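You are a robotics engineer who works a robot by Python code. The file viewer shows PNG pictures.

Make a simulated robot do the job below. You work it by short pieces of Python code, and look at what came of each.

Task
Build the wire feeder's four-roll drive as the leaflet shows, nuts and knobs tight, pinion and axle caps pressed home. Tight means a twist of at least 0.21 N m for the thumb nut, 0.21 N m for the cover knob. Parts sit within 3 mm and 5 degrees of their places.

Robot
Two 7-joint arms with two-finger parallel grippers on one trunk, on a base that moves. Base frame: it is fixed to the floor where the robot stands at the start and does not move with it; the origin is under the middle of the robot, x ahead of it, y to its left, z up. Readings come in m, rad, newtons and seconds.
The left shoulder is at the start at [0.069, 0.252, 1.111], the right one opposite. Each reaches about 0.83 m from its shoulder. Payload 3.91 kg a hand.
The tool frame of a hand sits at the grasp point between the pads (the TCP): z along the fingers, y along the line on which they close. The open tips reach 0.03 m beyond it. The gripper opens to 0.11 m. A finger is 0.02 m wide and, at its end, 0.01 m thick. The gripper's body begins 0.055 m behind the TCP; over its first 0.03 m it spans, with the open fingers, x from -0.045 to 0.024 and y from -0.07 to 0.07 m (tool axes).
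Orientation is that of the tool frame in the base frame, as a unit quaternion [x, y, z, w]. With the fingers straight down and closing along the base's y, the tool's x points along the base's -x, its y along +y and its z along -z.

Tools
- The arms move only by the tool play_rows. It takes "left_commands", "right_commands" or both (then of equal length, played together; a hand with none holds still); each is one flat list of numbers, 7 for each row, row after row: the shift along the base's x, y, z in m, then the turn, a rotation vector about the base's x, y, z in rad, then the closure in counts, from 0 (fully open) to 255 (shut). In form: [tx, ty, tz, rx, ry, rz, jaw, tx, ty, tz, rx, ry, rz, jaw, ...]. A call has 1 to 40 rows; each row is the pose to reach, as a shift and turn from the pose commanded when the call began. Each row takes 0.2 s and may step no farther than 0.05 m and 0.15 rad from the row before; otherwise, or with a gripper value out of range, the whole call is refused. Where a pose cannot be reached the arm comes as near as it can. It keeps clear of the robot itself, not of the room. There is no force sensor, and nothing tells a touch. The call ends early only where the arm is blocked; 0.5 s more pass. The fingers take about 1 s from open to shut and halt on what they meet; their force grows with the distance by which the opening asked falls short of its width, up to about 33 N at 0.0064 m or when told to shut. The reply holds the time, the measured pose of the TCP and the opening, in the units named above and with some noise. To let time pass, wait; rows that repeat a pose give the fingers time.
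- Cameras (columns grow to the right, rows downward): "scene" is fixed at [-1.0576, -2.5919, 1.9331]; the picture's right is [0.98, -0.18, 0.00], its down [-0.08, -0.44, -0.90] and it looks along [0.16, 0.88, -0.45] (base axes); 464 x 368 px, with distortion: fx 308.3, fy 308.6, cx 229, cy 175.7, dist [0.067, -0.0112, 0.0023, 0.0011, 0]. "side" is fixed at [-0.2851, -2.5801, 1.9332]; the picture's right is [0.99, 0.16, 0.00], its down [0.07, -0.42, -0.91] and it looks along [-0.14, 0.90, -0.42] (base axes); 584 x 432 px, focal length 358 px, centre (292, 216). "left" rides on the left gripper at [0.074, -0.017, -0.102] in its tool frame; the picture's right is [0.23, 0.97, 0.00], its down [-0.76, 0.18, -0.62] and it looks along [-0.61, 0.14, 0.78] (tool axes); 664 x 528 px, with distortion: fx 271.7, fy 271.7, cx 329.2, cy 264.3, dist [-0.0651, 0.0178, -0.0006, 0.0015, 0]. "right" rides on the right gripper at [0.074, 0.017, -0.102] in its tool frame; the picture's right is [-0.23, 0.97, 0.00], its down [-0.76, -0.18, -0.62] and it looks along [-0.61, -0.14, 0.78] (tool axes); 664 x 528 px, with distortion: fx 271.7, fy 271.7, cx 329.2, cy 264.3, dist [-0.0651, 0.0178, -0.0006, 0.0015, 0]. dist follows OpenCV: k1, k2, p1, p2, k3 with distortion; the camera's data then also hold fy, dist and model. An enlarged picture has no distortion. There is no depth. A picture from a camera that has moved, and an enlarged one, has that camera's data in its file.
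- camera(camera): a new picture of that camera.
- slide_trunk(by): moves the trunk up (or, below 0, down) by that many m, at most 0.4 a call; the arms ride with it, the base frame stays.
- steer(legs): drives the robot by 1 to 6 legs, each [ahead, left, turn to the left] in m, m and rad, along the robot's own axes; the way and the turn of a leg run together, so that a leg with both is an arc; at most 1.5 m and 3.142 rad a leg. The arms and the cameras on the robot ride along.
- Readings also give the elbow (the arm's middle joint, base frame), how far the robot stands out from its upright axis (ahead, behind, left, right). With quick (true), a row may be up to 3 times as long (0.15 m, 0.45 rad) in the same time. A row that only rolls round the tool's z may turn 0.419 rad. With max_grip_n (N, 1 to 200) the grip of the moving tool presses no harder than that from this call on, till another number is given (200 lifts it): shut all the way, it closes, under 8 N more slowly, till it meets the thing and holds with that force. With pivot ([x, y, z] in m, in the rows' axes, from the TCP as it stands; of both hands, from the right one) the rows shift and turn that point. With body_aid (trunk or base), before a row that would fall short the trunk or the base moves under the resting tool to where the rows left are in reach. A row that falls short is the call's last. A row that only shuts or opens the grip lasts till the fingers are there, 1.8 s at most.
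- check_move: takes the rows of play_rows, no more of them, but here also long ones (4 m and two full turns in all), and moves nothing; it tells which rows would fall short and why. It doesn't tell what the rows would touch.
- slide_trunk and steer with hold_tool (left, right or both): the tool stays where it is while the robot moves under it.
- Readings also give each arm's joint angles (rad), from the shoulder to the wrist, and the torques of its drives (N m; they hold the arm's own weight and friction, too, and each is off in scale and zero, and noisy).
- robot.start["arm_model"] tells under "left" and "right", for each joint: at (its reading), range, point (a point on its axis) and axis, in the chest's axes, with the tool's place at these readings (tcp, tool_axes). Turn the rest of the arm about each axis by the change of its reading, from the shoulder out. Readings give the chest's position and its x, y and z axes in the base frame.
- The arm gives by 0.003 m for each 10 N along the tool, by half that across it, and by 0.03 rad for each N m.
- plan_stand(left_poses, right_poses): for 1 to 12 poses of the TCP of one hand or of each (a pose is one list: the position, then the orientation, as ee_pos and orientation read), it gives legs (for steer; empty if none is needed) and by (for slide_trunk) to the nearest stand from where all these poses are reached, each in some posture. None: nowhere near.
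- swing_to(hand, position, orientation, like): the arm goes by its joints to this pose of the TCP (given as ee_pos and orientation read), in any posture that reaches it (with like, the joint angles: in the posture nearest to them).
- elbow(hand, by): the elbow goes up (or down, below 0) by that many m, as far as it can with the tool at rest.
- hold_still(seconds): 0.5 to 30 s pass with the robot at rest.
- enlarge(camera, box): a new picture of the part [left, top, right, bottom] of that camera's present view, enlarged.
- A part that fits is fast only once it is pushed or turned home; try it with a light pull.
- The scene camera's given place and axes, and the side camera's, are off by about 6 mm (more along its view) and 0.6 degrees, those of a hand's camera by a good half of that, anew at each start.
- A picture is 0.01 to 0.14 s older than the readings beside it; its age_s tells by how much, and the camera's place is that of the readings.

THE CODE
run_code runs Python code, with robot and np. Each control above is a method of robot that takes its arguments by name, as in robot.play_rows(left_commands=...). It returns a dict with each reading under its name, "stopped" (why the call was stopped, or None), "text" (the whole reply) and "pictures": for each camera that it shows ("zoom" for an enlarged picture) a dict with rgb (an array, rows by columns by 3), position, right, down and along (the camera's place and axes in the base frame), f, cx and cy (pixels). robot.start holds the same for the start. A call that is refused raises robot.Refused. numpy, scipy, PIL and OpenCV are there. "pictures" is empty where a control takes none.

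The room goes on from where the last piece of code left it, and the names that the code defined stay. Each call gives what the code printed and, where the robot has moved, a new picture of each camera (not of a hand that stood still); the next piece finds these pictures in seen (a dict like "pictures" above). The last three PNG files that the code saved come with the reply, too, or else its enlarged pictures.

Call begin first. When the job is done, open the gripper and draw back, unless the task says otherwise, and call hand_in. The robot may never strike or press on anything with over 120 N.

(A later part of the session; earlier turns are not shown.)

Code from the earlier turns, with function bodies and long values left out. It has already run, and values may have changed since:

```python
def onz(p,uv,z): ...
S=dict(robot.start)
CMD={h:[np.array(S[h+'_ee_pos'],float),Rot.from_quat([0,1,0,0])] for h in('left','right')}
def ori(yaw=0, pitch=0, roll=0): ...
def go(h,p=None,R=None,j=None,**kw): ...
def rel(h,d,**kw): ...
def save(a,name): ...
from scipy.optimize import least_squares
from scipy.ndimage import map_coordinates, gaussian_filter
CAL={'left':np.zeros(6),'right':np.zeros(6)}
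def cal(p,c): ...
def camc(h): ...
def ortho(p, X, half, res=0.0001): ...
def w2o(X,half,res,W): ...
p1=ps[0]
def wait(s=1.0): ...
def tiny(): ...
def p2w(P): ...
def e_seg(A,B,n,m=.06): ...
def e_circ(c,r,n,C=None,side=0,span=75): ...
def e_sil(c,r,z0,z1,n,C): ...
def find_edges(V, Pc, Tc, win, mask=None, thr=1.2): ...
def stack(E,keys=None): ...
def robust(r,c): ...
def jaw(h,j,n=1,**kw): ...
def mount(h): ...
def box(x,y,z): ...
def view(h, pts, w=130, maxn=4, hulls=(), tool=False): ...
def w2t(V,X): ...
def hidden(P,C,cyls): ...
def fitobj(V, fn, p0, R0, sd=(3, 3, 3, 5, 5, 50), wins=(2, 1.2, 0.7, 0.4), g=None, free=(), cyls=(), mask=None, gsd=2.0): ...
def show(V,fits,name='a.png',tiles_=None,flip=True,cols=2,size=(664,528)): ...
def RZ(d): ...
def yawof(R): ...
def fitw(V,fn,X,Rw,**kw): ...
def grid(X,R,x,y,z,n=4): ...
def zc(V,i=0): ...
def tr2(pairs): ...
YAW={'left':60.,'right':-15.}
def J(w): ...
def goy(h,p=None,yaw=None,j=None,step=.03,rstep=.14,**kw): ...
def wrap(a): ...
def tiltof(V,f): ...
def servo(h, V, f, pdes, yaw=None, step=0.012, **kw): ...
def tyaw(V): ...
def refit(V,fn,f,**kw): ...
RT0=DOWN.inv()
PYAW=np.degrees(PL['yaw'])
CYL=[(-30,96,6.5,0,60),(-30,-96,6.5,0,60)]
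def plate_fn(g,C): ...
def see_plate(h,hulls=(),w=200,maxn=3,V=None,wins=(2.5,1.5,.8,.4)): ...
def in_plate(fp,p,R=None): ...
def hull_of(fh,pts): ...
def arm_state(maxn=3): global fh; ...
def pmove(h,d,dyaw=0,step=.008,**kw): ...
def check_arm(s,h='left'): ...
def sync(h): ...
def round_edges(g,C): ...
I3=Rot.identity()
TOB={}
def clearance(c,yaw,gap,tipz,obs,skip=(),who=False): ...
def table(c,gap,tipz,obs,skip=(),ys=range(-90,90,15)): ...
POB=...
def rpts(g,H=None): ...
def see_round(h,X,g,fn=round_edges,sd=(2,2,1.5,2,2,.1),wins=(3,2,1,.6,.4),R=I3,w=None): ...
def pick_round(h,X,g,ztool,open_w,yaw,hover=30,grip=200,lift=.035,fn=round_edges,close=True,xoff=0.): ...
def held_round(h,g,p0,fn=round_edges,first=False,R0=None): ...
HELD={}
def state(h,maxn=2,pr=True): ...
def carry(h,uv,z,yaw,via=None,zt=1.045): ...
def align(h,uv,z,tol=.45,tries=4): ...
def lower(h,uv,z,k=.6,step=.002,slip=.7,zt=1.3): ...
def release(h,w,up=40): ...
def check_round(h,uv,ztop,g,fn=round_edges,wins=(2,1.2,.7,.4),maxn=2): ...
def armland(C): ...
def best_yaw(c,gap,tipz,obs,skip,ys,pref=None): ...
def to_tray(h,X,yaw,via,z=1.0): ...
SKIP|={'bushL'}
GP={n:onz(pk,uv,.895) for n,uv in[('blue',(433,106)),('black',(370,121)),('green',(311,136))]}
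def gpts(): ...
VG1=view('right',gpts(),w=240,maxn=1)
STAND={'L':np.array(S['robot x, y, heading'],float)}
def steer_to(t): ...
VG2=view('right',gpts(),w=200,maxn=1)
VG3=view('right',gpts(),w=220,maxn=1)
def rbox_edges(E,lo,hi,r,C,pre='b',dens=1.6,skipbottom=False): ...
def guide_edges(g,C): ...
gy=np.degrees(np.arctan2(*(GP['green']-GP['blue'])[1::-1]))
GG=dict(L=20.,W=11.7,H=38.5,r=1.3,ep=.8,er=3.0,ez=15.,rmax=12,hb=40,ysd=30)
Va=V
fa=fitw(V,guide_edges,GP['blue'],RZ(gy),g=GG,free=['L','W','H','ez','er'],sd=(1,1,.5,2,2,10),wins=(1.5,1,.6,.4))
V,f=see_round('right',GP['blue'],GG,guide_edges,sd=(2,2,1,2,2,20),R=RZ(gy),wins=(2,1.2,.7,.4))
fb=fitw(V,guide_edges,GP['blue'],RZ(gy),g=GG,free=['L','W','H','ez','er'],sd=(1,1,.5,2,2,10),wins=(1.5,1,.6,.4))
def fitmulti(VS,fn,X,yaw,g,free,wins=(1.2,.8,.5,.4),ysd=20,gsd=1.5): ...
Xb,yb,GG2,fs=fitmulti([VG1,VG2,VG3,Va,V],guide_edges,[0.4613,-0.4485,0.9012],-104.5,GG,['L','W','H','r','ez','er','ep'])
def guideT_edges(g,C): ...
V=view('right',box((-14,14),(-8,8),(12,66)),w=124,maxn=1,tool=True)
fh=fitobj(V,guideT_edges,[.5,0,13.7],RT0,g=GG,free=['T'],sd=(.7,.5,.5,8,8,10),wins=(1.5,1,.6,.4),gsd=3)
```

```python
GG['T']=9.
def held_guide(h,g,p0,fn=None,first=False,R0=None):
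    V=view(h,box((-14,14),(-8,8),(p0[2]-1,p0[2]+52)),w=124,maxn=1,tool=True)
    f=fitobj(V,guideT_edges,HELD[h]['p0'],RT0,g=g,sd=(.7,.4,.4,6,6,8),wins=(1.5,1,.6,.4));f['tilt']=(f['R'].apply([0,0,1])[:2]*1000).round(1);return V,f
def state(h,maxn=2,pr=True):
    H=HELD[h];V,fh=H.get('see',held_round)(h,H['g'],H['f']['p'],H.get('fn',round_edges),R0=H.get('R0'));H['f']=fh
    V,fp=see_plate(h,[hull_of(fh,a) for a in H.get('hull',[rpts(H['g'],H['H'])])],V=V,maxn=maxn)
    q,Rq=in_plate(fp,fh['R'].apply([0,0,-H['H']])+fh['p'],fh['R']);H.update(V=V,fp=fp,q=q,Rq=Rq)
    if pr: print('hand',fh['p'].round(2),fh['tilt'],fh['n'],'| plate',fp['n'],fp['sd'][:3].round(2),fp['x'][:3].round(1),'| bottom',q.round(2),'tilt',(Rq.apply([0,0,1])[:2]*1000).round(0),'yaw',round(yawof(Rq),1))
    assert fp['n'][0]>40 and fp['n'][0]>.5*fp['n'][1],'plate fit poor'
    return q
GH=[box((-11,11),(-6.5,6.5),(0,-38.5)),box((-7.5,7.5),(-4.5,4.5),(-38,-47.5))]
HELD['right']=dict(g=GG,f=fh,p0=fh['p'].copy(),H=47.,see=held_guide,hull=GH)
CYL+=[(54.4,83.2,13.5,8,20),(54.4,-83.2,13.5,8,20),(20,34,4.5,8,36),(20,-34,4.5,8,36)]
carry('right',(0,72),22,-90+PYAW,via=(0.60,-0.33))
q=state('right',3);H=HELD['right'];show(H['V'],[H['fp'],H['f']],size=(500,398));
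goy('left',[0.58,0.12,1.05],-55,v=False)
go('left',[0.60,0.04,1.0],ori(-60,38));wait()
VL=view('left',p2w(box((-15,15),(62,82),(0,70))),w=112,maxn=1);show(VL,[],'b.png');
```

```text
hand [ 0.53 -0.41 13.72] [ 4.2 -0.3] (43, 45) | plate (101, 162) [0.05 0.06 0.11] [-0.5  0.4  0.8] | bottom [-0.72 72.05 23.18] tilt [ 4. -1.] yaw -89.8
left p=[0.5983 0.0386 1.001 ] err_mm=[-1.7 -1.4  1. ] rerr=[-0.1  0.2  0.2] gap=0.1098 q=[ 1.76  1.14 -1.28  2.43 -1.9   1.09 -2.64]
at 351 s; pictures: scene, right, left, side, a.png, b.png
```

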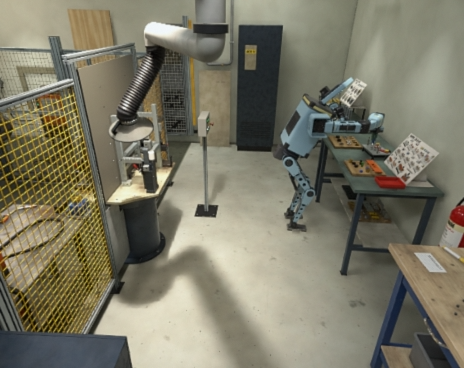

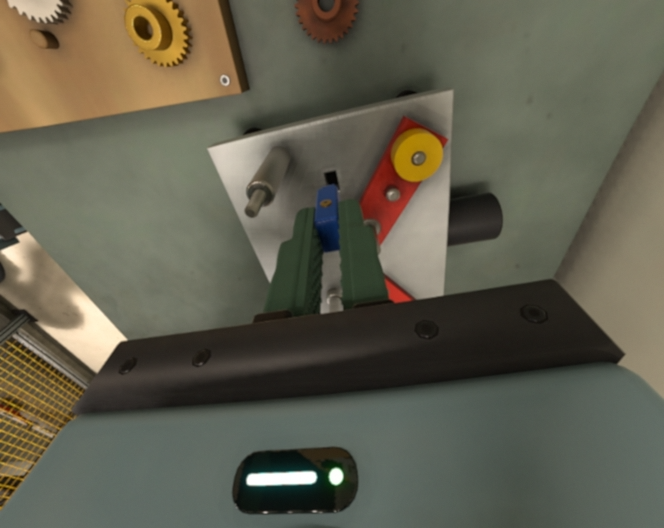

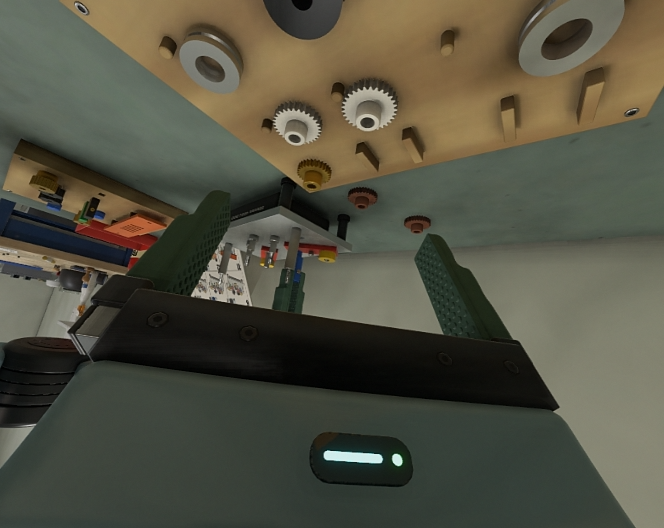

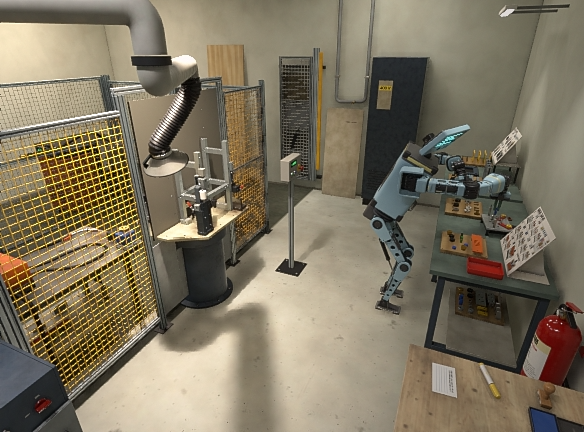

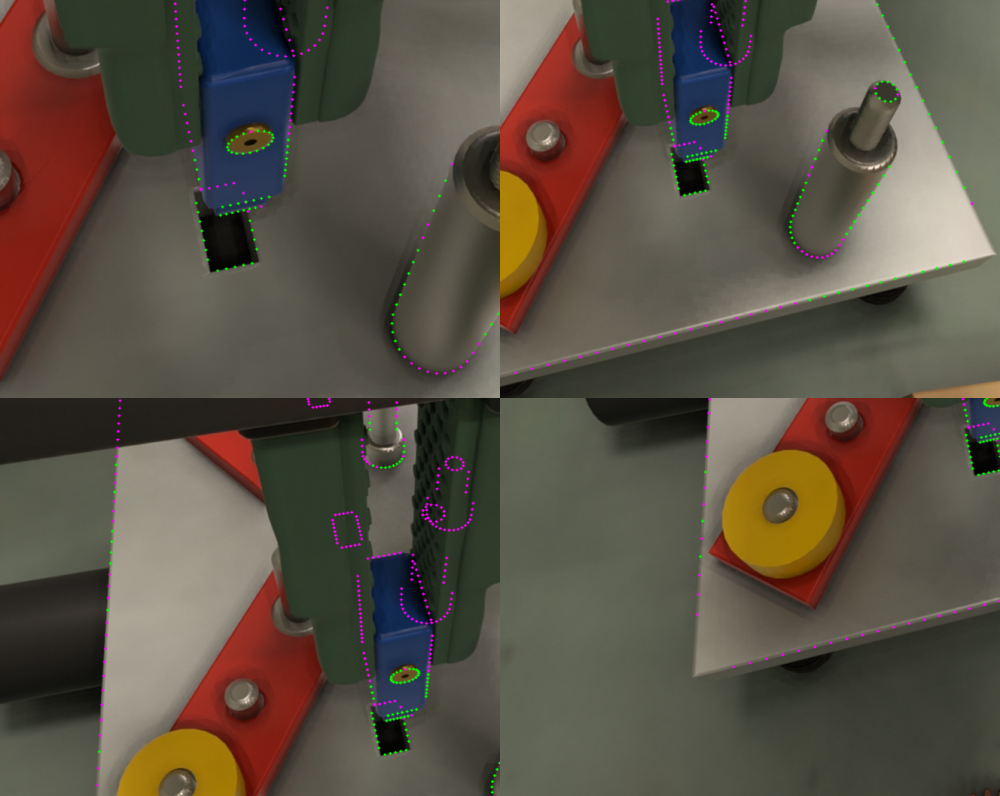

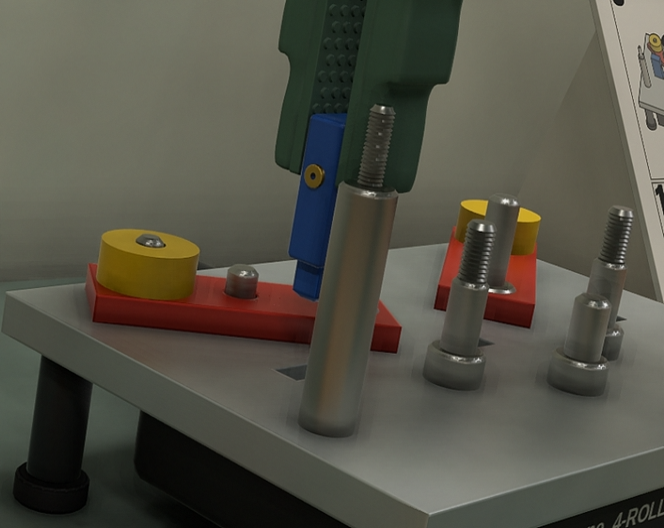

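```python
uv=(0,72)
pmove('right',[0,0,0],-90-yawof(H['Rq']),v=False)
assert align('right',uv,3.0,.55)
ok=lower('right',uv,-2.5,step=.0015);print(ok)
show(H['V'],[],tiles_=[0]);
VL=view('left',p2w(box((-15,15),(62,82),(0,50))),w=112,maxn=1);show(VL,[],'b.png');
```

```text
hand [ 0.52 -0.4  13.72] [ 3.9 -0.2] (45, 46) | plate (89, 127) [0.06 0.06 0.11] [ 0.1 -0.3  0.8] | bottom [-0.08 71.35  8.12] tilt [ 4. -0.] yaw -90.2
hand [ 0.52 -0.41 13.71] [ 3.8 -0.7] (42, 44) | plate (100, 123) [0.07 0.05 0.11] [0.6 0.4 0.2] | bottom [ 0.94 72.36  3.59] tilt [ 6. -1.] yaw -90.2
hand [ 0.52 -0.4  13.71] [ 3.8 -0.6] (44, 45) | plate (83, 121) [0.08 0.06 0.11] [-0.2  0.2 -0.6] | bottom [ 0.09 71.99  2.64] tilt [ 4. -2.] yaw -90.2
hand [ 0.52 -0.39 13.7 ] [ 2.4 -0.5] (44, 45) | plate (90, 114) [0.07 0.05 0.13] [-0.1  0.5 -0.3] | bottom [-0.01 72.12 -1.81] tilt [ 4. -3.] yaw -90.4
True
at 358 s; pictures: scene, right, side, a.png, b.png
```

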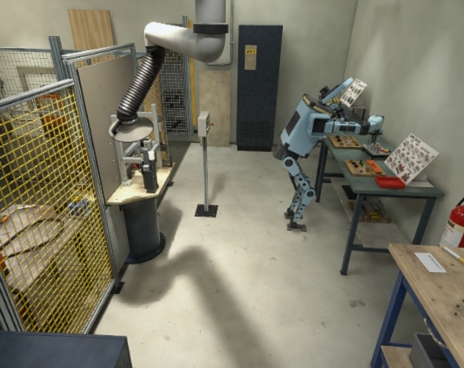

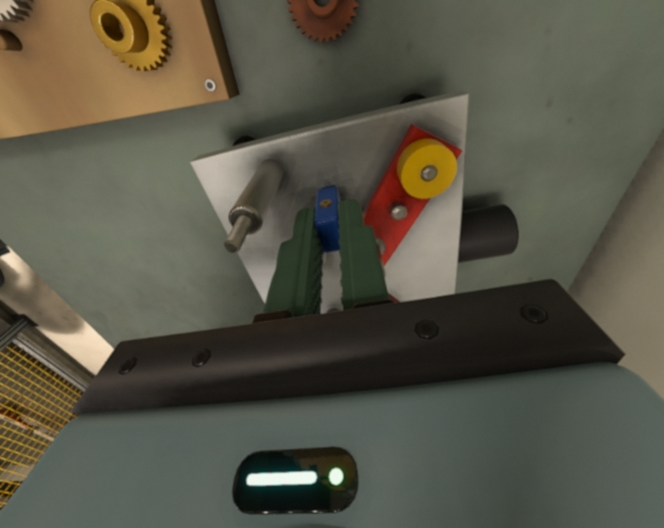

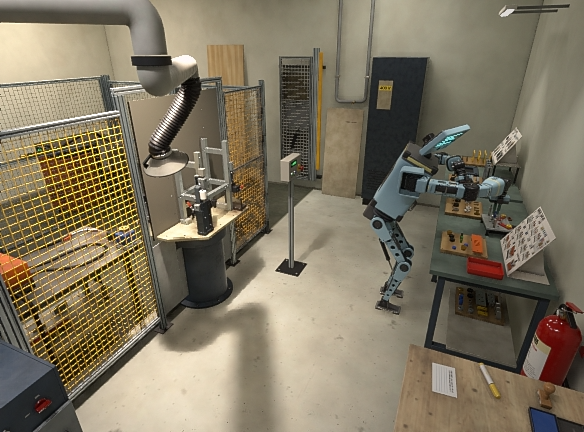

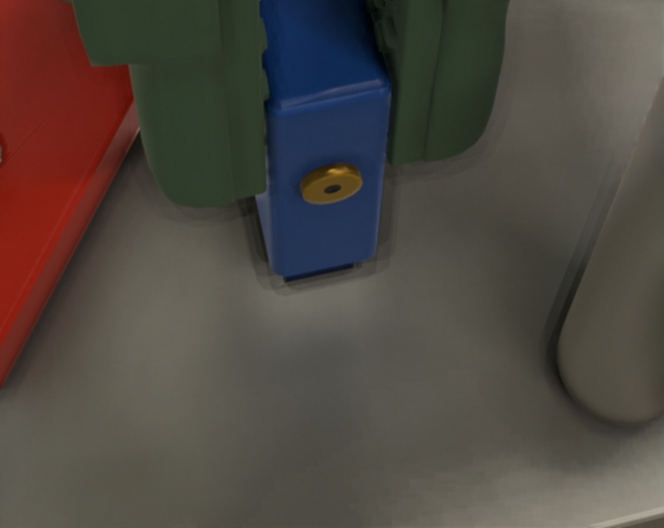

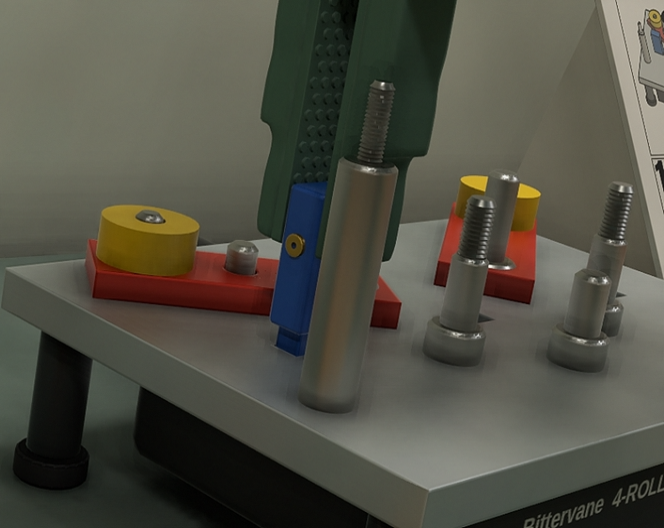

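```python
print(lower('right',uv,-9.0,step=.002))
pmove('right',[0,0,-1.2],v=False);wait(.6);state('right')
release('right',22,45)
def side_look(P,name='b.png',w=112):
    V=view('left',p2w(P),w=w,maxn=1);show(V,[],name);return V
VL=side_look(box((-15,15),(62,82),(0,50)))
```

```text
hand [ 0.51 -0.39 13.72] [ 3.1 -0.1] (44, 45) | plate (86, 109) [0.07 0.05 0.14] [-0.5  0.8  0.3] | bottom [-0.01 72.11 -7.79] tilt [ 2. -5.] yaw -90.4
True
hand [ 0.51 -0.39 13.73] [ 3.2 -0.2] (44, 45) | plate (92, 109) [0.07 0.05 0.14] [-0.6  0.9  0.3] | bottom [-0.01 72.08 -7.82] tilt [ 1. -5.] yaw -90.4
at 364 s; pictures: scene, right, side, b.png
```

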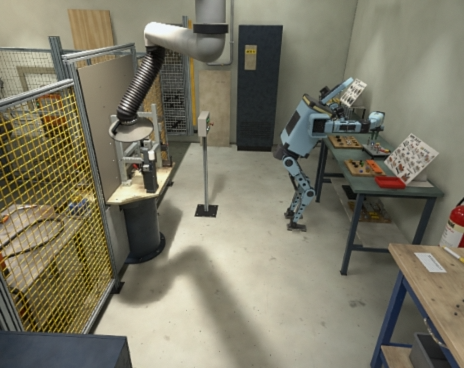

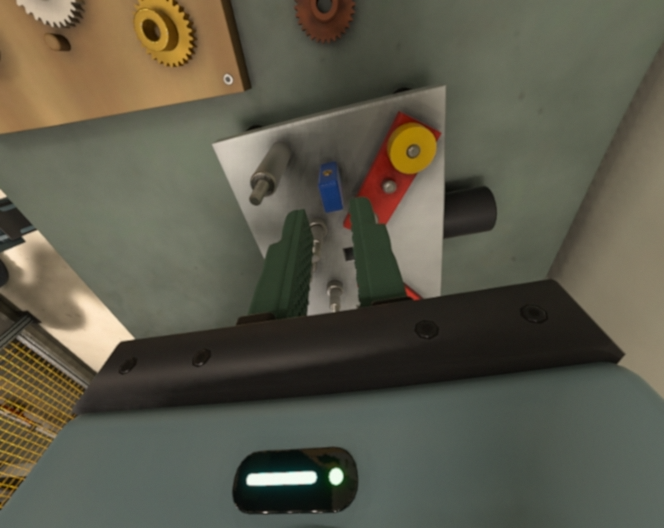

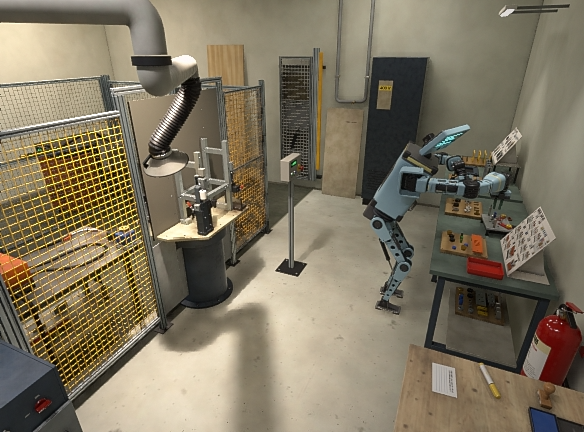

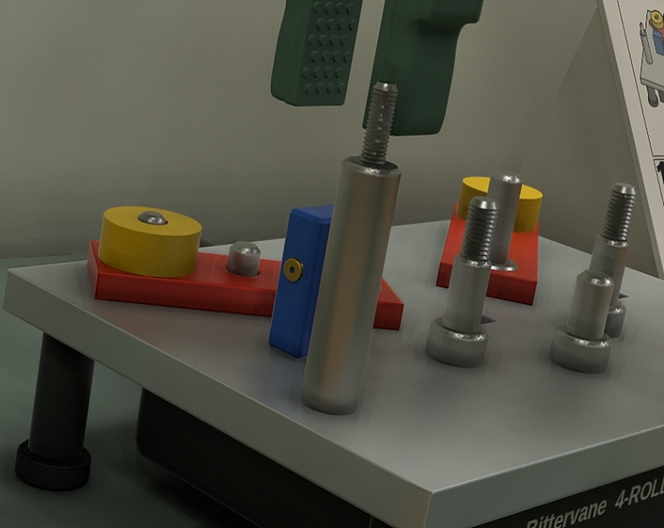

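```python
SKIP|={'slotL'};CYL+=[(0,67,7,0,38),(0,77,7,0,38)];POB['gL1']=(0,67,7.5,39);POB['gL2']=(0,77,7.5,39)
def pick_guide(n):
    h='right';to_tray(h,GP[n],-104.5,(0.60,-0.33))
    goy(h,GP[n]+[0,0,.014+.03],-104.5,J(26),step=.02,v=False);wait();sync(h)
    V,f=see_round(h,GP[n],GG,guide_edges,sd=(2,2,.7,2,2,20),R=RZ(-104.5),wins=(2,1.2,.7,.4));print(f['X'],f['yaw'],f['p'],f['n']);assert f['n'][0]>45
    servo(h,V,f,[0,0,14],wrap(f['yaw']-tyaw(V)),v=False);wait()
    V,f=see_round(h,GP[n],GG,guide_edges,sd=(2,2,.7,2,2,20),R=RZ(-104.5),wins=(2,1.2,.7,.4));print(f['X'],f['yaw'],f['p'],f['n']);assert f['n'][0]>45 and abs(f['p'][1])<1
    jaw(h,255,v=False);wait(.5);rel(h,[0,0,.04],step=.006,v=False);wait(.7)
    HELD[h]=dict(g=GG,p0=f['p']*[1,0,1]+[0,-.35,0],H=47.,see=held_guide,hull=GH)
    V,fh=held_guide(h,GG,HELD[h]['p0']);HELD[h]['f']=fh;print(S[h+'_finger_gap'],fh['p'],fh['tilt'],fh['n']);return V,fh
V,fh=pick_guide('black')
uv=(0,0)
carry('right',uv,20,-90+PYAW,via=(0.60,-0.35))
q=state('right',3);H=HELD['right'];show(H['V'],[H['fp'],H['f']],size=(500,398));
```

```text
[ 0.451  -0.4889  0.9015] -104.72999243487703 [ 0.6988 -0.9481 45.3763] (72, 85)
[ 0.4506 -0.4886  0.9008] -104.9281455287278 [-0.2132  0.1195 12.9215] (59, 85)
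0.0109 [-0.2453 -0.3771 13.0178] [ 6.9 -0.2] (37, 42)
hand [-0.22 -0.38 13.01] [ 7.  -1.8] (34, 42) | plate (141, 179) [0.03 0.04 0.1 ] [ 0.6  0.5 -0. ] | bottom [ 0.64 -2.15 20.7 ] tilt [-0.  1.] yaw -89.8
at 383 s; pictures: scene, right, side, a.png
```

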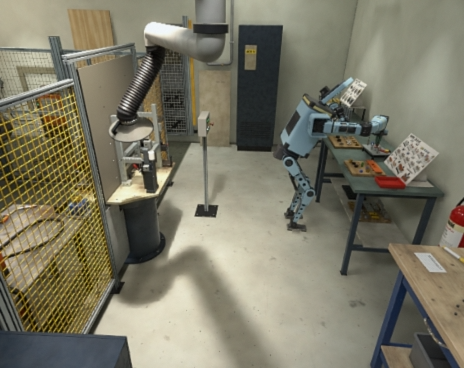

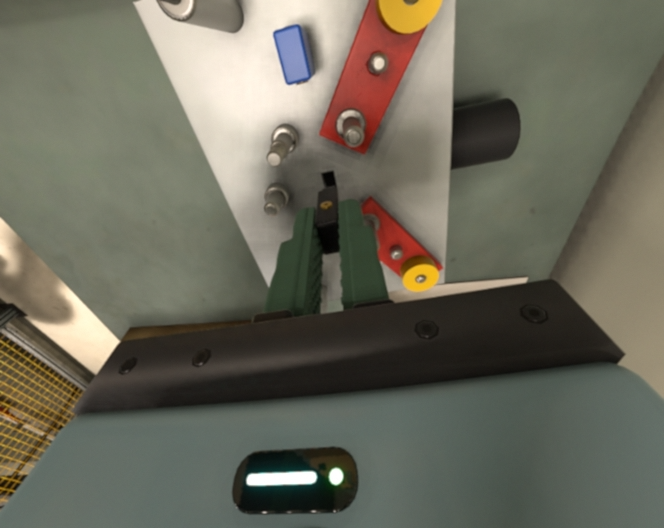

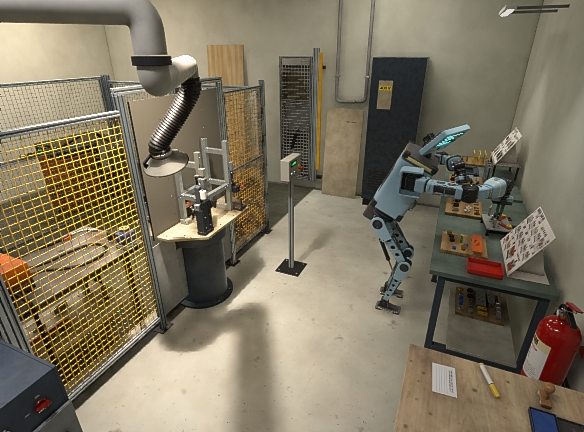

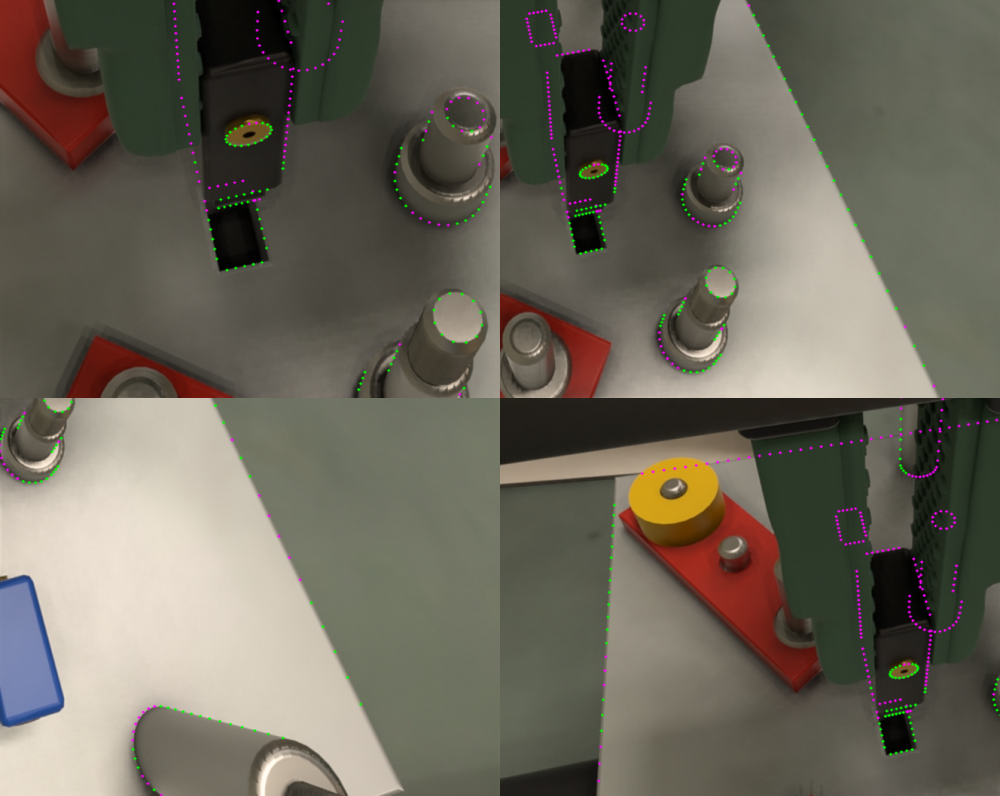

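```python
def put_guide(uv):
    h='right';H=HELD[h]
    pmove(h,[0,0,0],-90-yawof(H['Rq']),v=False)
    assert align(h,uv,3.5,.55)
    assert lower(h,uv,-2.5,step=.0015)
    lower(h,uv,-8.0,step=.002);q0=H['q'][2];assert q0<-6.5
    pmove(h,[0,0,-2],step=.001,v=False);wait(.6);state(h)
    release(h,22,45)
put_guide((0,0))
SKIP|={'slotM'};CYL+=[(0,-5,7,0,38),(0,5,7,0,38)];POB['gM1']=(0,-5,7.5,39);POB['gM2']=(0,5,7.5,39)
VL=side_look(box((-15,15),(-10,10),(0,50)))
```

```text
hand [-0.21 -0.35 13.  ] [ 7.2 -3. ] (35, 43) | plate (114, 143) [0.06 0.05 0.16] [0.3 0.  0. ] | bottom [-0.23  0.29  9.66] tilt [-1.  3.] yaw -89.9
hand [-0.21 -0.39 13.01] [ 7.1 -0.6] (35, 43) | plate (116, 140) [0.07 0.06 0.16] [-0.6  0.6 -0. ] | bottom [-0.36  0.18  3.4 ] tilt [1. 2.] yaw -89.9
hand [-0.19 -0.38 12.98] [ 5.5 -0.3] (37, 44) | plate (111, 134) [0.07 0.06 0.17] [-0.5  0.4  0.6] | bottom [-0.1   0.26 -2.94] tilt [1. 0.] yaw -89.9
hand [-0.22 -0.38 13.01] [ 6.9 -0.3] (36, 44) | plate (99, 132) [0.07 0.06 0.17] [-0.4  0.6 -0.6] | bottom [ 0.05  0.21 -7.61] tilt [1. 1.] yaw -89.9
hand [-0.21 -0.38 13.02] [ 7.1 -0.4] (36, 44) | plate (107, 133) [0.07 0.06 0.16] [-0.4  0.6 -0.6] | bottom [ 0.09  0.22 -7.66] tilt [-1.  2.] yaw -89.9
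at 394 s; pictures: scene, right, side, b.png
```

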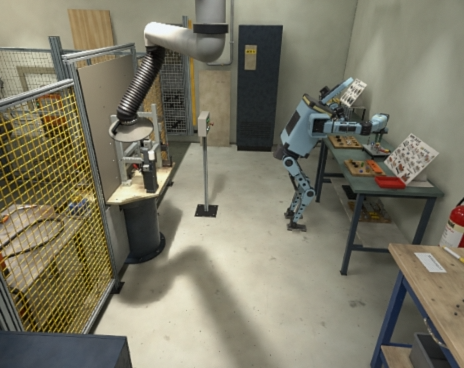

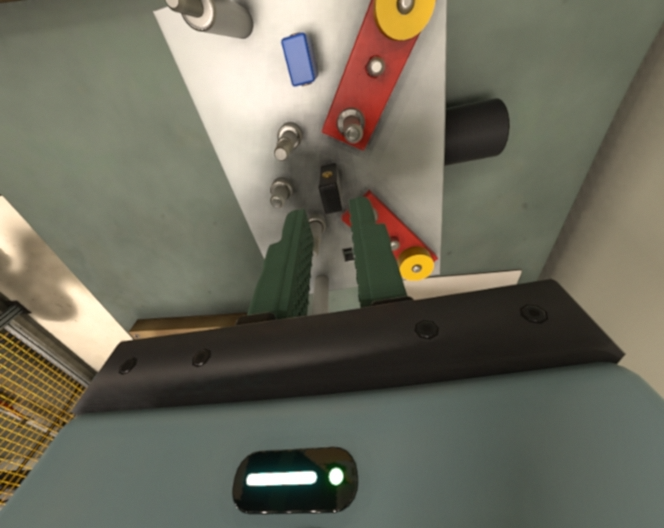

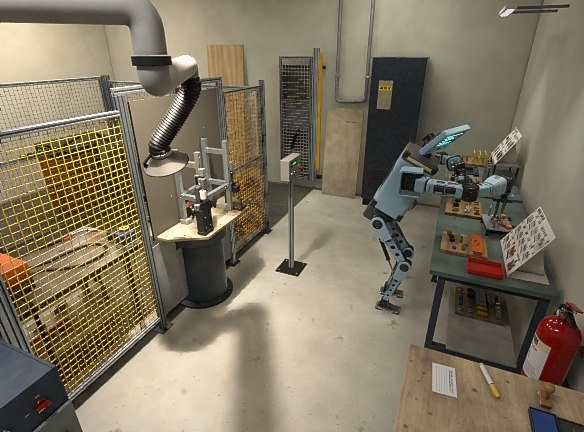

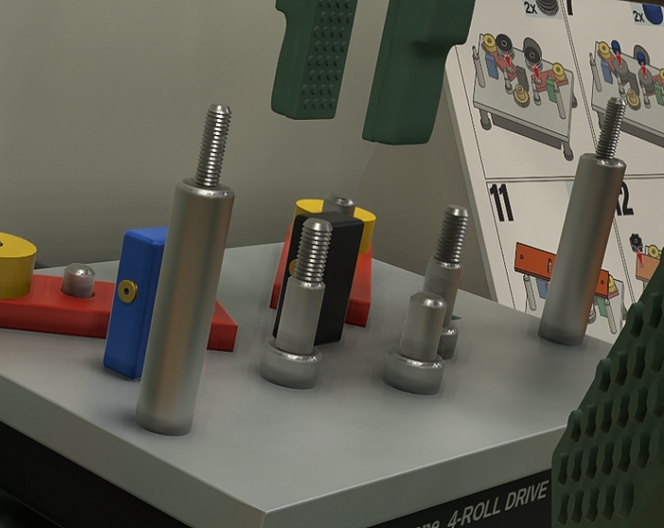

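```python
V,fh=pick_guide('green')
uv=(0,-72)
carry('right',uv,20,-90+PYAW,via=(0.58,-0.40))
q=state('right',3)
put_guide(uv)
SKIP|={'slotR'};CYL+=[(0,-67,7,0,38),(0,-77,7,0,38)];POB['gR1']=(0,-67,7.5,39);POB['gR2']=(0,-77,7.5,39)
VL=side_look(box((-15,15),(-82,-62),(0,50)))
```

```text
[ 0.4405 -0.5293  0.9014] -105.0662847972083 [-0.0027 -0.659  45.6223] (59, 85)
[ 0.4404 -0.53    0.9017] -104.6635341514842 [-0.1476  0.6566 14.3501] (63, 85)
0.0108 [-0.1044 -0.3729 14.3484] [-0.8 -2.4] (31, 44)
hand [-0.07 -0.45 14.32] [-0.3 -2.2] (38, 46) | plate (133, 163) [0.05 0.04 0.11] [-0.5  0.1  0.3] | bottom [  0.9  -73.5   20.67] tilt [-7. -7.] yaw -89.7
hand [-0.08 -0.46 14.3 ] [-1.7 -2.1] (42, 46) | plate (113, 137) [0.05 0.04 0.11] [-0.9  0.9 -0.3] | bottom [  0.15 -72.27   9.52] tilt [-7. -6.] yaw -89.7
hand [-0.07 -0.47 14.29] [-1.7 -1.4] (44, 46) | plate (110, 132) [0.05 0.04 0.11] [-0.6  0.5  0.5] | bottom [ -0.85 -71.4    3.97] tilt [-7. -7.] yaw -89.7
hand [-0.07 -0.48 14.29] [-1.4 -1.2] (44, 45) | plate (114, 135) [0.05 0.04 0.12] [ 0.4  1.  -0.2] | bottom [  0.1  -71.56   3.53] tilt [-7. -6.] yaw -89.8
hand [-0.05 -0.48 14.29] [-0.6 -0.9] (45, 46) | plate (102, 125) [0.06 0.04 0.12] [-0.1  0.7  0.3] | bottom [  0.22 -72.25  -3.15] tilt [-6. -5.] yaw -89.7
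hand [-0.07 -0.49 14.29] [-0.8 -0.7] (44, 45) | plate (100, 122) [0.06 0.05 0.11] [ 0.2  1.1 -0.2] | bottom [  0.22 -72.15  -7.97] tilt [-5. -7.] yaw -89.7
hand [-0.07 -0.49 14.29] [-0.9 -0.6] (45, 46) | plate (101, 124) [0.05 0.04 0.11] [-0.5  0.7 -0.2] | bottom [  0.21 -72.13  -8.52] tilt [-5. -5.] yaw -89.7
at 427 s; pictures: scene, right, side, b.png
```

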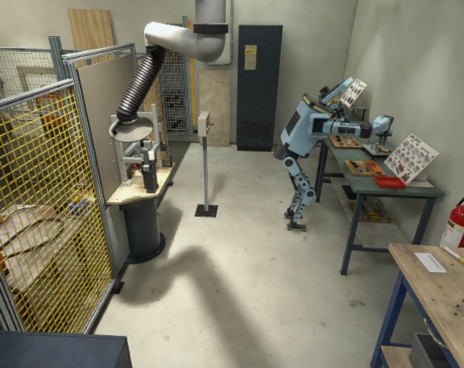

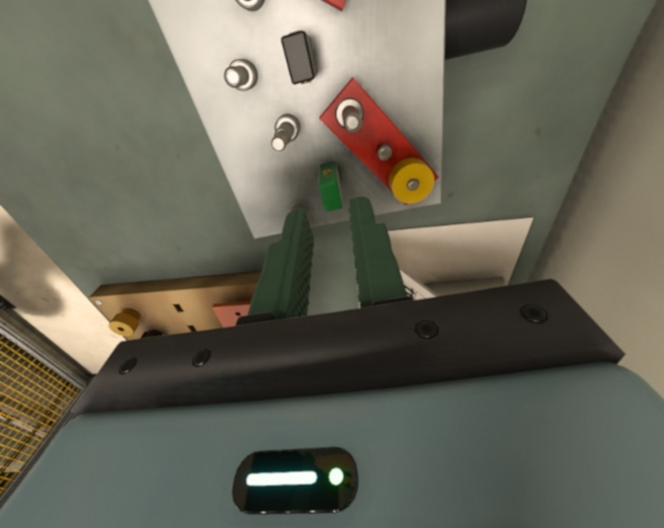

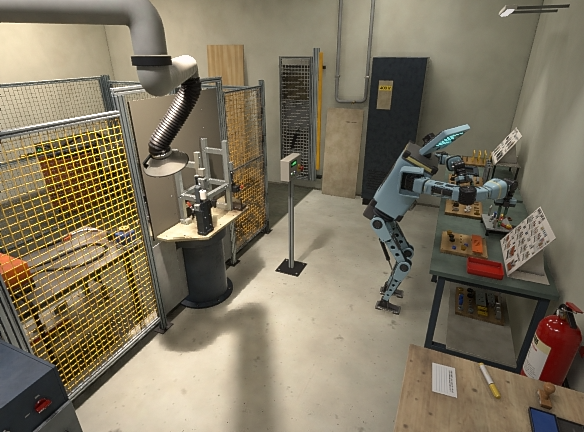

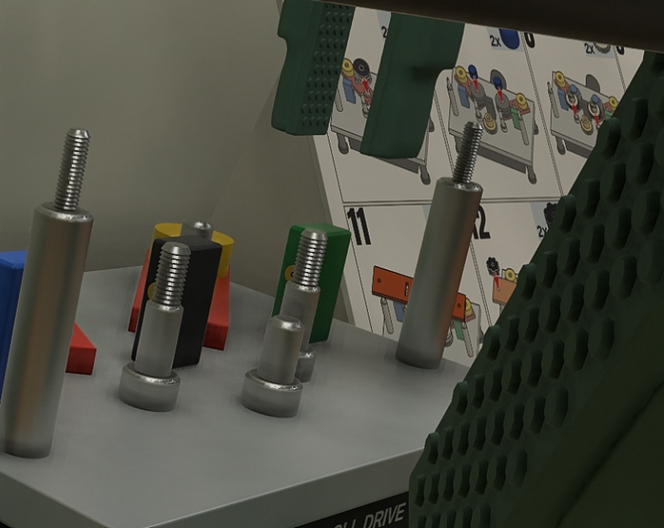

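```python
p=CMD['right'][0];goy('right',[p[0],p[1],1.05],v=False);goy('right',[0.58,-0.38,1.05],-60,v=False);goy('right',[0.47,-0.41,1.06],-15,v=False)
go('left',[0.59,0.14,1.05],ori(-30,0));YAW['left']=-30.
steer_to(STAND['L'])
XP=onz(cal(p1,CAL['left']),(209,196),.884);print(XP)
goy('left',[0.655,-0.08,0.97],-10);wait()
pk=camc('left');VP1=view('left',grid(np.array([.655,-.087,.862]),I3,(-20,20),(-20,20),(0,24)),w=112,maxn=1)
go('left',[0.655,-0.07,0.96],ori(75,0))
go('left',[0.645,-0.06,0.95],ori(165,10));wait()
VP2=view('left',grid(np.array([.655,-.087,.862]),I3,(-20,20),(-20,20),(0,24)),w=112,maxn=1)
go('left',[0.655,-0.07,0.97],ori(80,0));YAW['left']=80.
save(np.hstack([show(VP1,[],None),show(VP2,[],None)]),'a.png')
```

```text
left p=[0.5902 0.1395 1.0507] err_mm=[ 0.2 -0.5  0.7] rerr=[ 0.1 -0.1  0.1] gap=0.1098 q=[ 2.05  1.08 -1.3   2.21 -1.38  1.8  -2.28]
[0.1843, -0.1664, -0.227] []
[ 0.6525 -0.0831  0.884 ]
left p=[ 0.6543 -0.0801  0.9702] err_mm=[-0.7 -0.1  0.2] rerr=[-0.  -0.1 -0.1] gap=0.1098 q=[ 1.91  0.79 -1.41  2.05 -1.6   1.68 -1.84]
left p=[ 0.6549 -0.07    0.9605] err_mm=[-0.1  0.   0.5] rerr=[0.1 0.1 0.2] gap=0.1098 q=[ 1.89  0.82 -1.42  2.06 -1.62  1.66 -0.38]
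left p=[ 0.6436 -0.0612  0.9482] err_mm=[-1.4 -1.2 -1.8] rerr=[ 0.2  0.2 -0.2] gap=0.1098 q=[ 1.88  0.81 -1.44  1.98 -1.48  1.72  1.14]
left p=[ 0.6537 -0.0703  0.9709] err_mm=[-1.3 -0.3  0.9] rerr=[-0.1 -0.1  0. ] gap=0.1098 q=[ 1.89  0.82 -1.39  2.07 -1.6   1.69 -0.29]
at 448 s; pictures: scene, right, left, side, a.png
```

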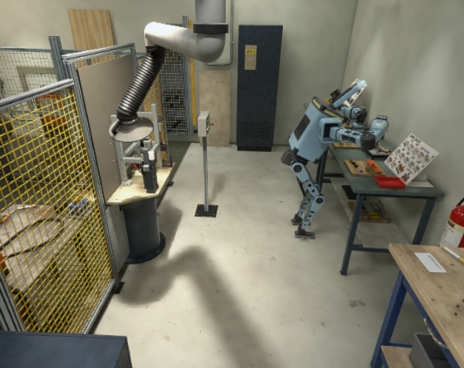

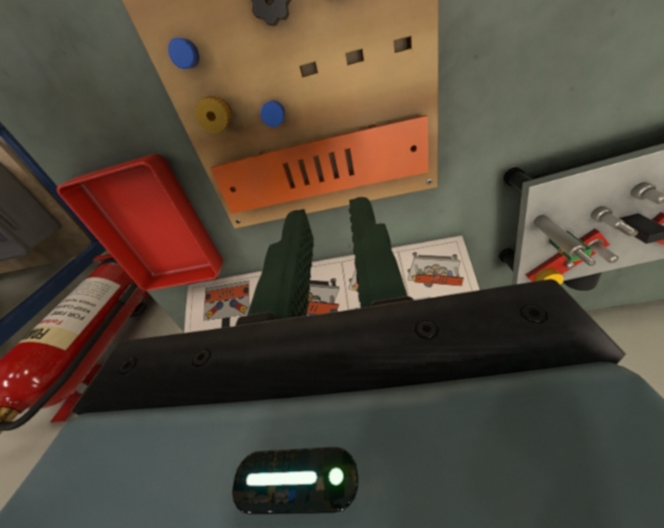

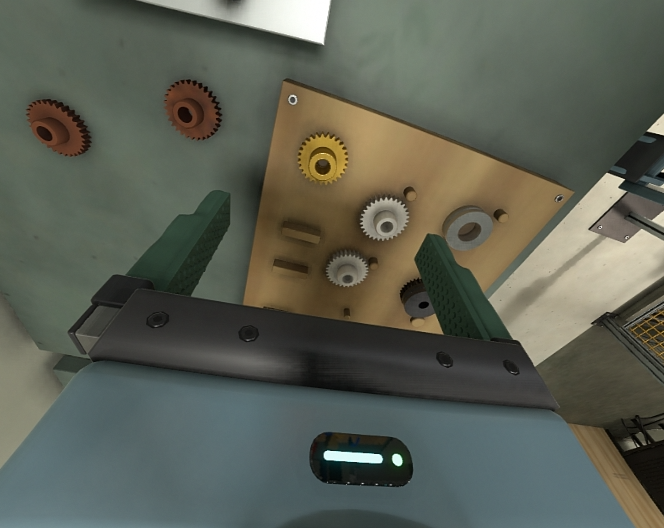

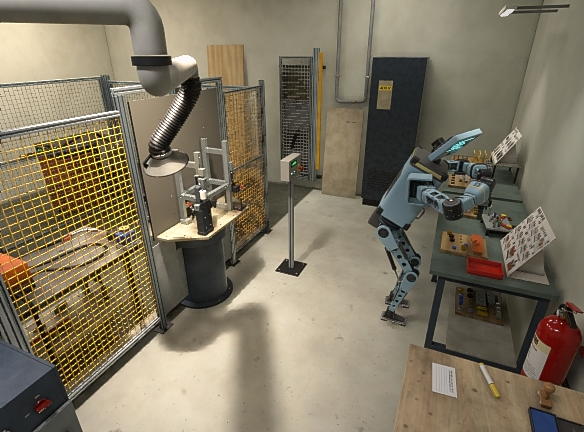

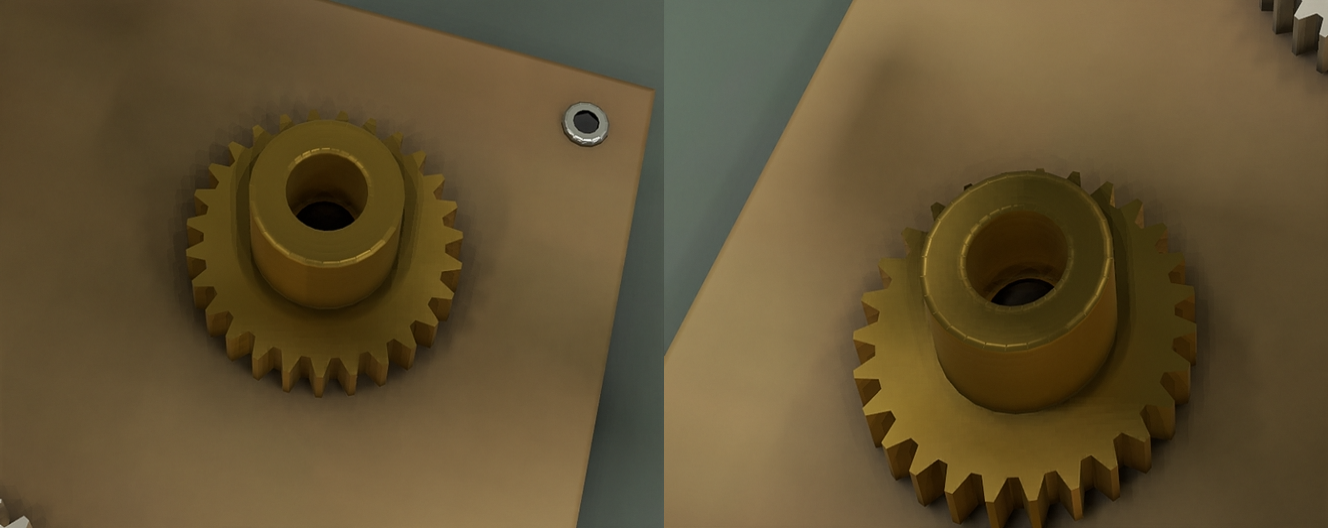

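```python
XP,e=tr2([(VP1,(327,192)),(VP2,(1018-664,257))]);print(XP,e)
def teeth(z,X,r,Ns=range(24,38),arc=None):
    # phase (deg, world) of the teeth of a gear whose top face has its centre at X
    half=round((r+3)/1000,4);im=ortho(z,X,half).astype('f4');th=np.linspace(0,2*np.pi,1440,endpoint=False)
    if arc is not None: th=th[arc(th)]
    def samp(r):
        uv=np.array([w2o(X,half,.0001,X+np.array([r*np.cos(t),r*np.sin(t),0])/1000) for t in th]);return np.stack([map_coordinates(im[...,c],[uv[:,1],uv[:,0]],order=1) for c in range(3)],1)
    a=samp(r);b=samp(r-2.5);s=-np.linalg.norm(a-b,axis=1);s-=gaussian_filter(s,30,mode='wrap')
    F=[(abs((s*np.exp(1j*n*th)).mean()),n,np.degrees(np.angle((s*np.exp(1j*n*th)).mean()))/n) for n in Ns];return sorted(F)[::-1][:2]
for V in(VP1,VP2): print(teeth(zc(V),XP-[0,0,.012],17.8))
def gear_edges(g,C):
    E={}
    if g.get('ri'): E['hole']=e_circ([0,0,0],g['ri'],24)
    if g.get('rh'):
        E['hubfar']=e_circ([0,0,-g.get('hc',.3)],g['rh'],16,C,-1,80);E['hubsil']=e_sil([0,0],g['rh'],-2,-g['zt']+1,4,C);E['hubbase']=e_circ([0,0,-g['zt']],g['rh'],14,C,1,60)
    P=[];T=[];N=int(g['N']);a=np.arange(N)*2*np.pi/N;er=np.c_[np.cos(a),np.sin(a),0*a];et=np.c_[-np.sin(a),np.cos(a),0*a];z=np.array([0,0,-g['zt']])
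    for s in(-1,1):
        A=er*g['rr']+et*s*g['wr']+z;B=er*g['rt']+et*s*g['wt']+z;P.append((A+B)/2);T.append((B-A)/np.linalg.norm(B-A,axis=1)[:,None])
    P.append(er*g['rt']+z);T.append(et);P=np.vstack(P);T=np.vstack(T)
    if g.get('rh'):
        hid=hidden(P,C,[(0,0,g['rh']+.7,-g['zt'],0)]);P=np.where(hid[:,None],C+[0,0,1e3],P)
    E['teeth']=(P,T);return E
tiny()
```

```text
[ 0.6592 -0.0863  0.8845] [0.0001, 0.0001]
[(np.float64(4.5565139275039215), 27, np.float64(-6.313646542327475)), (np.float64(4.425176625666517), 28, np.float64(0.1276547423944748))]
[(np.float64(8.584371964175606), 28, np.float64(-5.929752081273037)), (np.float64(6.410252109089399), 27, np.float64(-5.731282494383534))]
at 448 s; pictures: z.png
```

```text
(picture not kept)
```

```python
ims=[]
for V in(VP1,VP2):
    X=np.r_[XP[:2],.8703];print(teeth(zc(V),X,17.8));ims.append(ortho(zc(V),X,.024,.00008))
save(np.hstack(ims),'a.png')
```

```text
[(np.float64(6.581993654519363), 27, np.float64(-6.602653154064118)), (np.float64(2.8975925227976957), 24, np.float64(-6.309532982638385))]
[(np.float64(8.120356086734358), 27, np.float64(6.586881013669096)), (np.float64(7.148519357848993), 26, np.float64(6.839304643482695))]
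at 448 s; pictures: a.png
```

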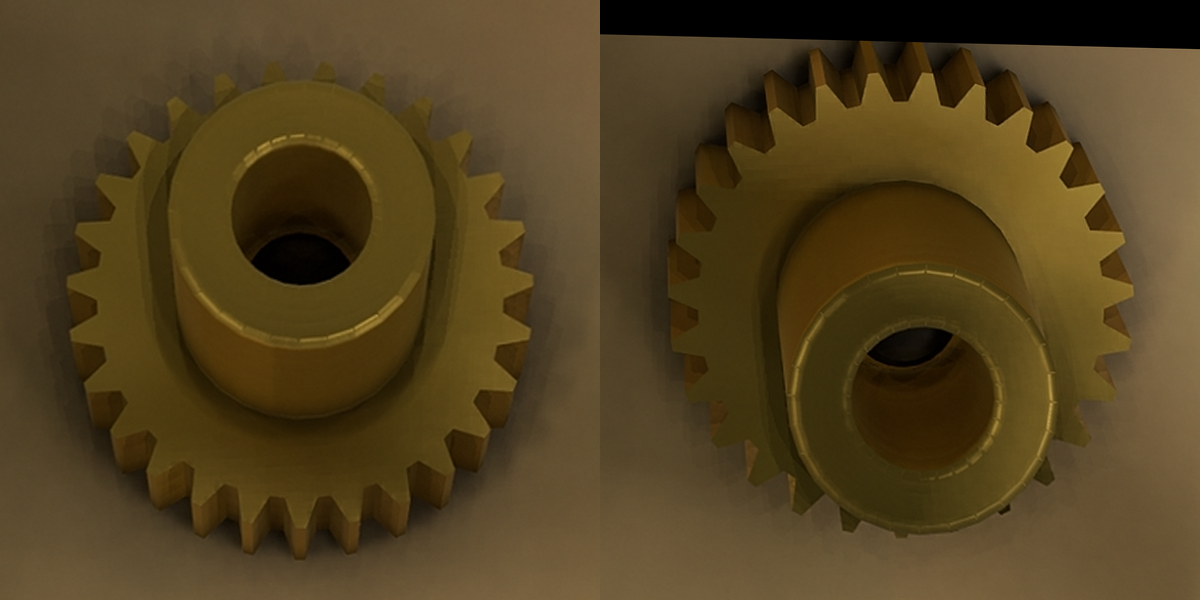

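```python
GPn=dict(N=27,rt=18.6,rr=16.1,wt=.45,wr=1.5,zt=14.,rh=9.9,ri=5.2,rmax=19,hb=22,ysd=40)
XP,yP,GPn,fs=fitmulti([VP1,VP2],gear_edges,XP,6.6,GPn,['rt','rr','wt','wr','zt','rh','ri'],wins=(.8,.6,.4,.3))
save(np.hstack([show(VP1,fs[:1],None),show(VP2,fs[1:],None)]),'a.png')
table(XP*1000,30,872,TOB,[]);table([-37,0],28,19,POB,['pin'])
```

```text
X [ 0.6592 -0.0867  0.8849] yaw 6.82 {'rt': (18.65, 0.09), 'rr': (16.07, 1.44), 'wt': (0.39, 1.1), 'wr': (1.44, 1.1), 'zt': (14.03, 0.14), 'rh': (9.95, 0.06), 'ri': (5.24, 0.05)} [(132, 135), (117, 126)]
{-90: 35.5, -75: 40.2, -60: 46.4, -45: 50.9, -30: 49.2, -15: 43.7, 0: 38.0, 15: 34.3, 30: 33.4, 45: 35.2, 60: 34.2, 75: 33.4}
{-90: 5.0, -75: 3.2, -60: 3.2, -45: 3.2, -30: 4.9, -15: 4.2, 0: 4.0, 15: 4.2, 30: 4.9, 45: 3.2, 60: 3.2, 75: 3.2}
at 448 s; pictures: a.png
```

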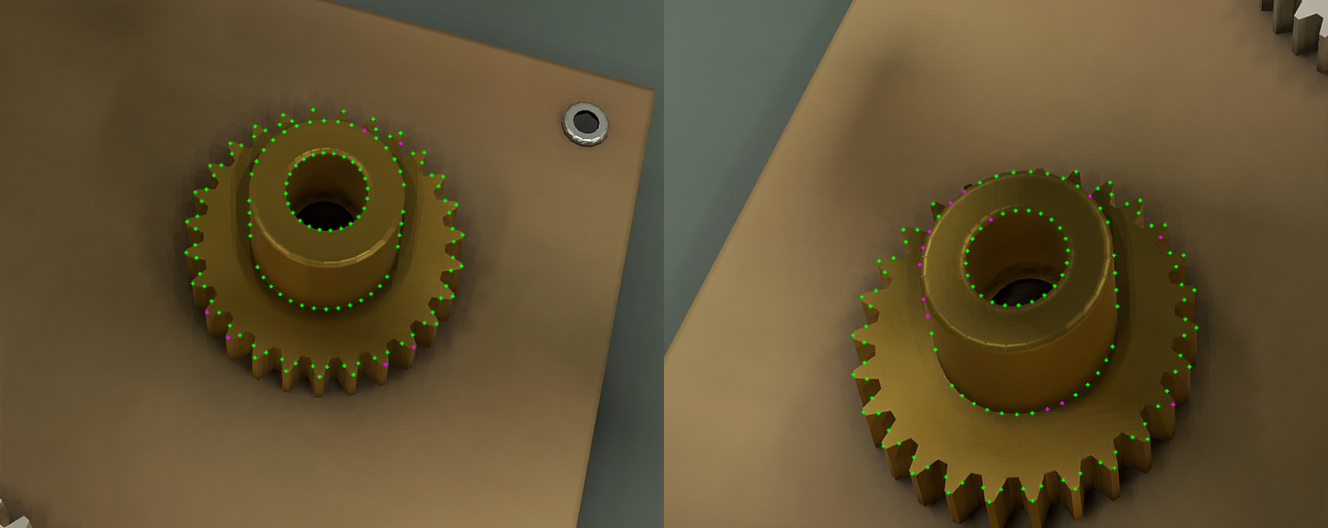

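```python
GPn.update(rr=16.1,wt=.42,wr=1.46,rh=9.97,zt=14.,ri=5.24,rt=18.65)
def ph(a,N): p=360/N;return (a+p/2)%p-p/2
def pick_gear(h,X,phase,g,ztool,open_w,yaw,fn=gear_edges,hover=30):
    goy(h,np.array(X)+[0,0,(ztool+hover)/1000],yaw,J(open_w),step=.02,v=False);wait(.8);sync(h)
    V,f=see_round(h,X,g,fn,sd=(2,2,1.5,2,2,20),R=RZ(phase),wins=(1.5,1,.7,.5,.3));print('hover',f['X'],round(f['yaw'],2),f['p'].round(2),f['n']);assert f['n'][0]>.7*f['n'][1] and f['n'][0]>50
    servo(h,V,f,[0,0,ztool+5],v=False);wait(.7)
    V,f=see_round(h,f['X'],g,fn,sd=(2,2,1.5,2,2,20),R=RZ(f['yaw']),wins=(1.5,1,.7,.5,.3));print('near',f['X'],round(f['yaw'],2),f['p'].round(2),f['n']);assert f['n'][0]>.7*f['n'][1] and f['n'][0]>40
    servo(h,V,f,[0,0,ztool],step=.005,v=False)
    jaw(h,255,v=False);wait(.5);g1=S[h+'_finger_gap']
    rel(h,[0,0,.035],step=.008,v=False);wait(.7)
    R0=RT0*RZ(yawof(RT0.inv()*f['R']))
    V,fh=held_round(h,g,[0,0,ztool],fn,first=True,R0=R0);print('gap',g1,S[h+'_finger_gap'],'held',fh['p'].round(2),fh['tilt'],fh['x'][5].round(1),fh['n']);return V,fh,RT0*RZ(yawof(RT0.inv()*fh['R']))
goy('left',[0.659,-0.087,0.97],0,v=False)
V,fh,R0=pick_gear('left',XP,yP,GPn,18.,32,0)
HELD['left']=dict(g=GPn,f=fh,H=22.,fn=gear_edges,R0=R0);uv=(-36.96,0)
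show(V,[fh],'b.png')
carry('left',uv,25+15,PYAW)
q=state('left',3);H=HELD['left'];show(H['V'],[H['fp'],H['f']],size=(500,398));
```

```text
hover [ 0.6593 -0.0867  0.8857] 6.84 [-0.93  0.59 47.99] (115, 123)
near [ 0.6589 -0.0862  0.8858] 6.82 [ 0.1   0.43 22.3 ] (96, 99)
gap 0.0184 0.0184 held [ 0.34  0.08 18.35] [-1.3 -2.5] -36.4 (68, 69)
hand [ 0.5   0.05 18.05] [ 1.8 -1.6] (64, 68) | plate (227, 257) [0.04 0.03 0.05] [0.2 0.6 1. ] | bottom [-38.16  -1.51  38.87] tilt [1. 1.] yaw 5.0
at 464 s; pictures: scene, left, side, b.png, a.png
```

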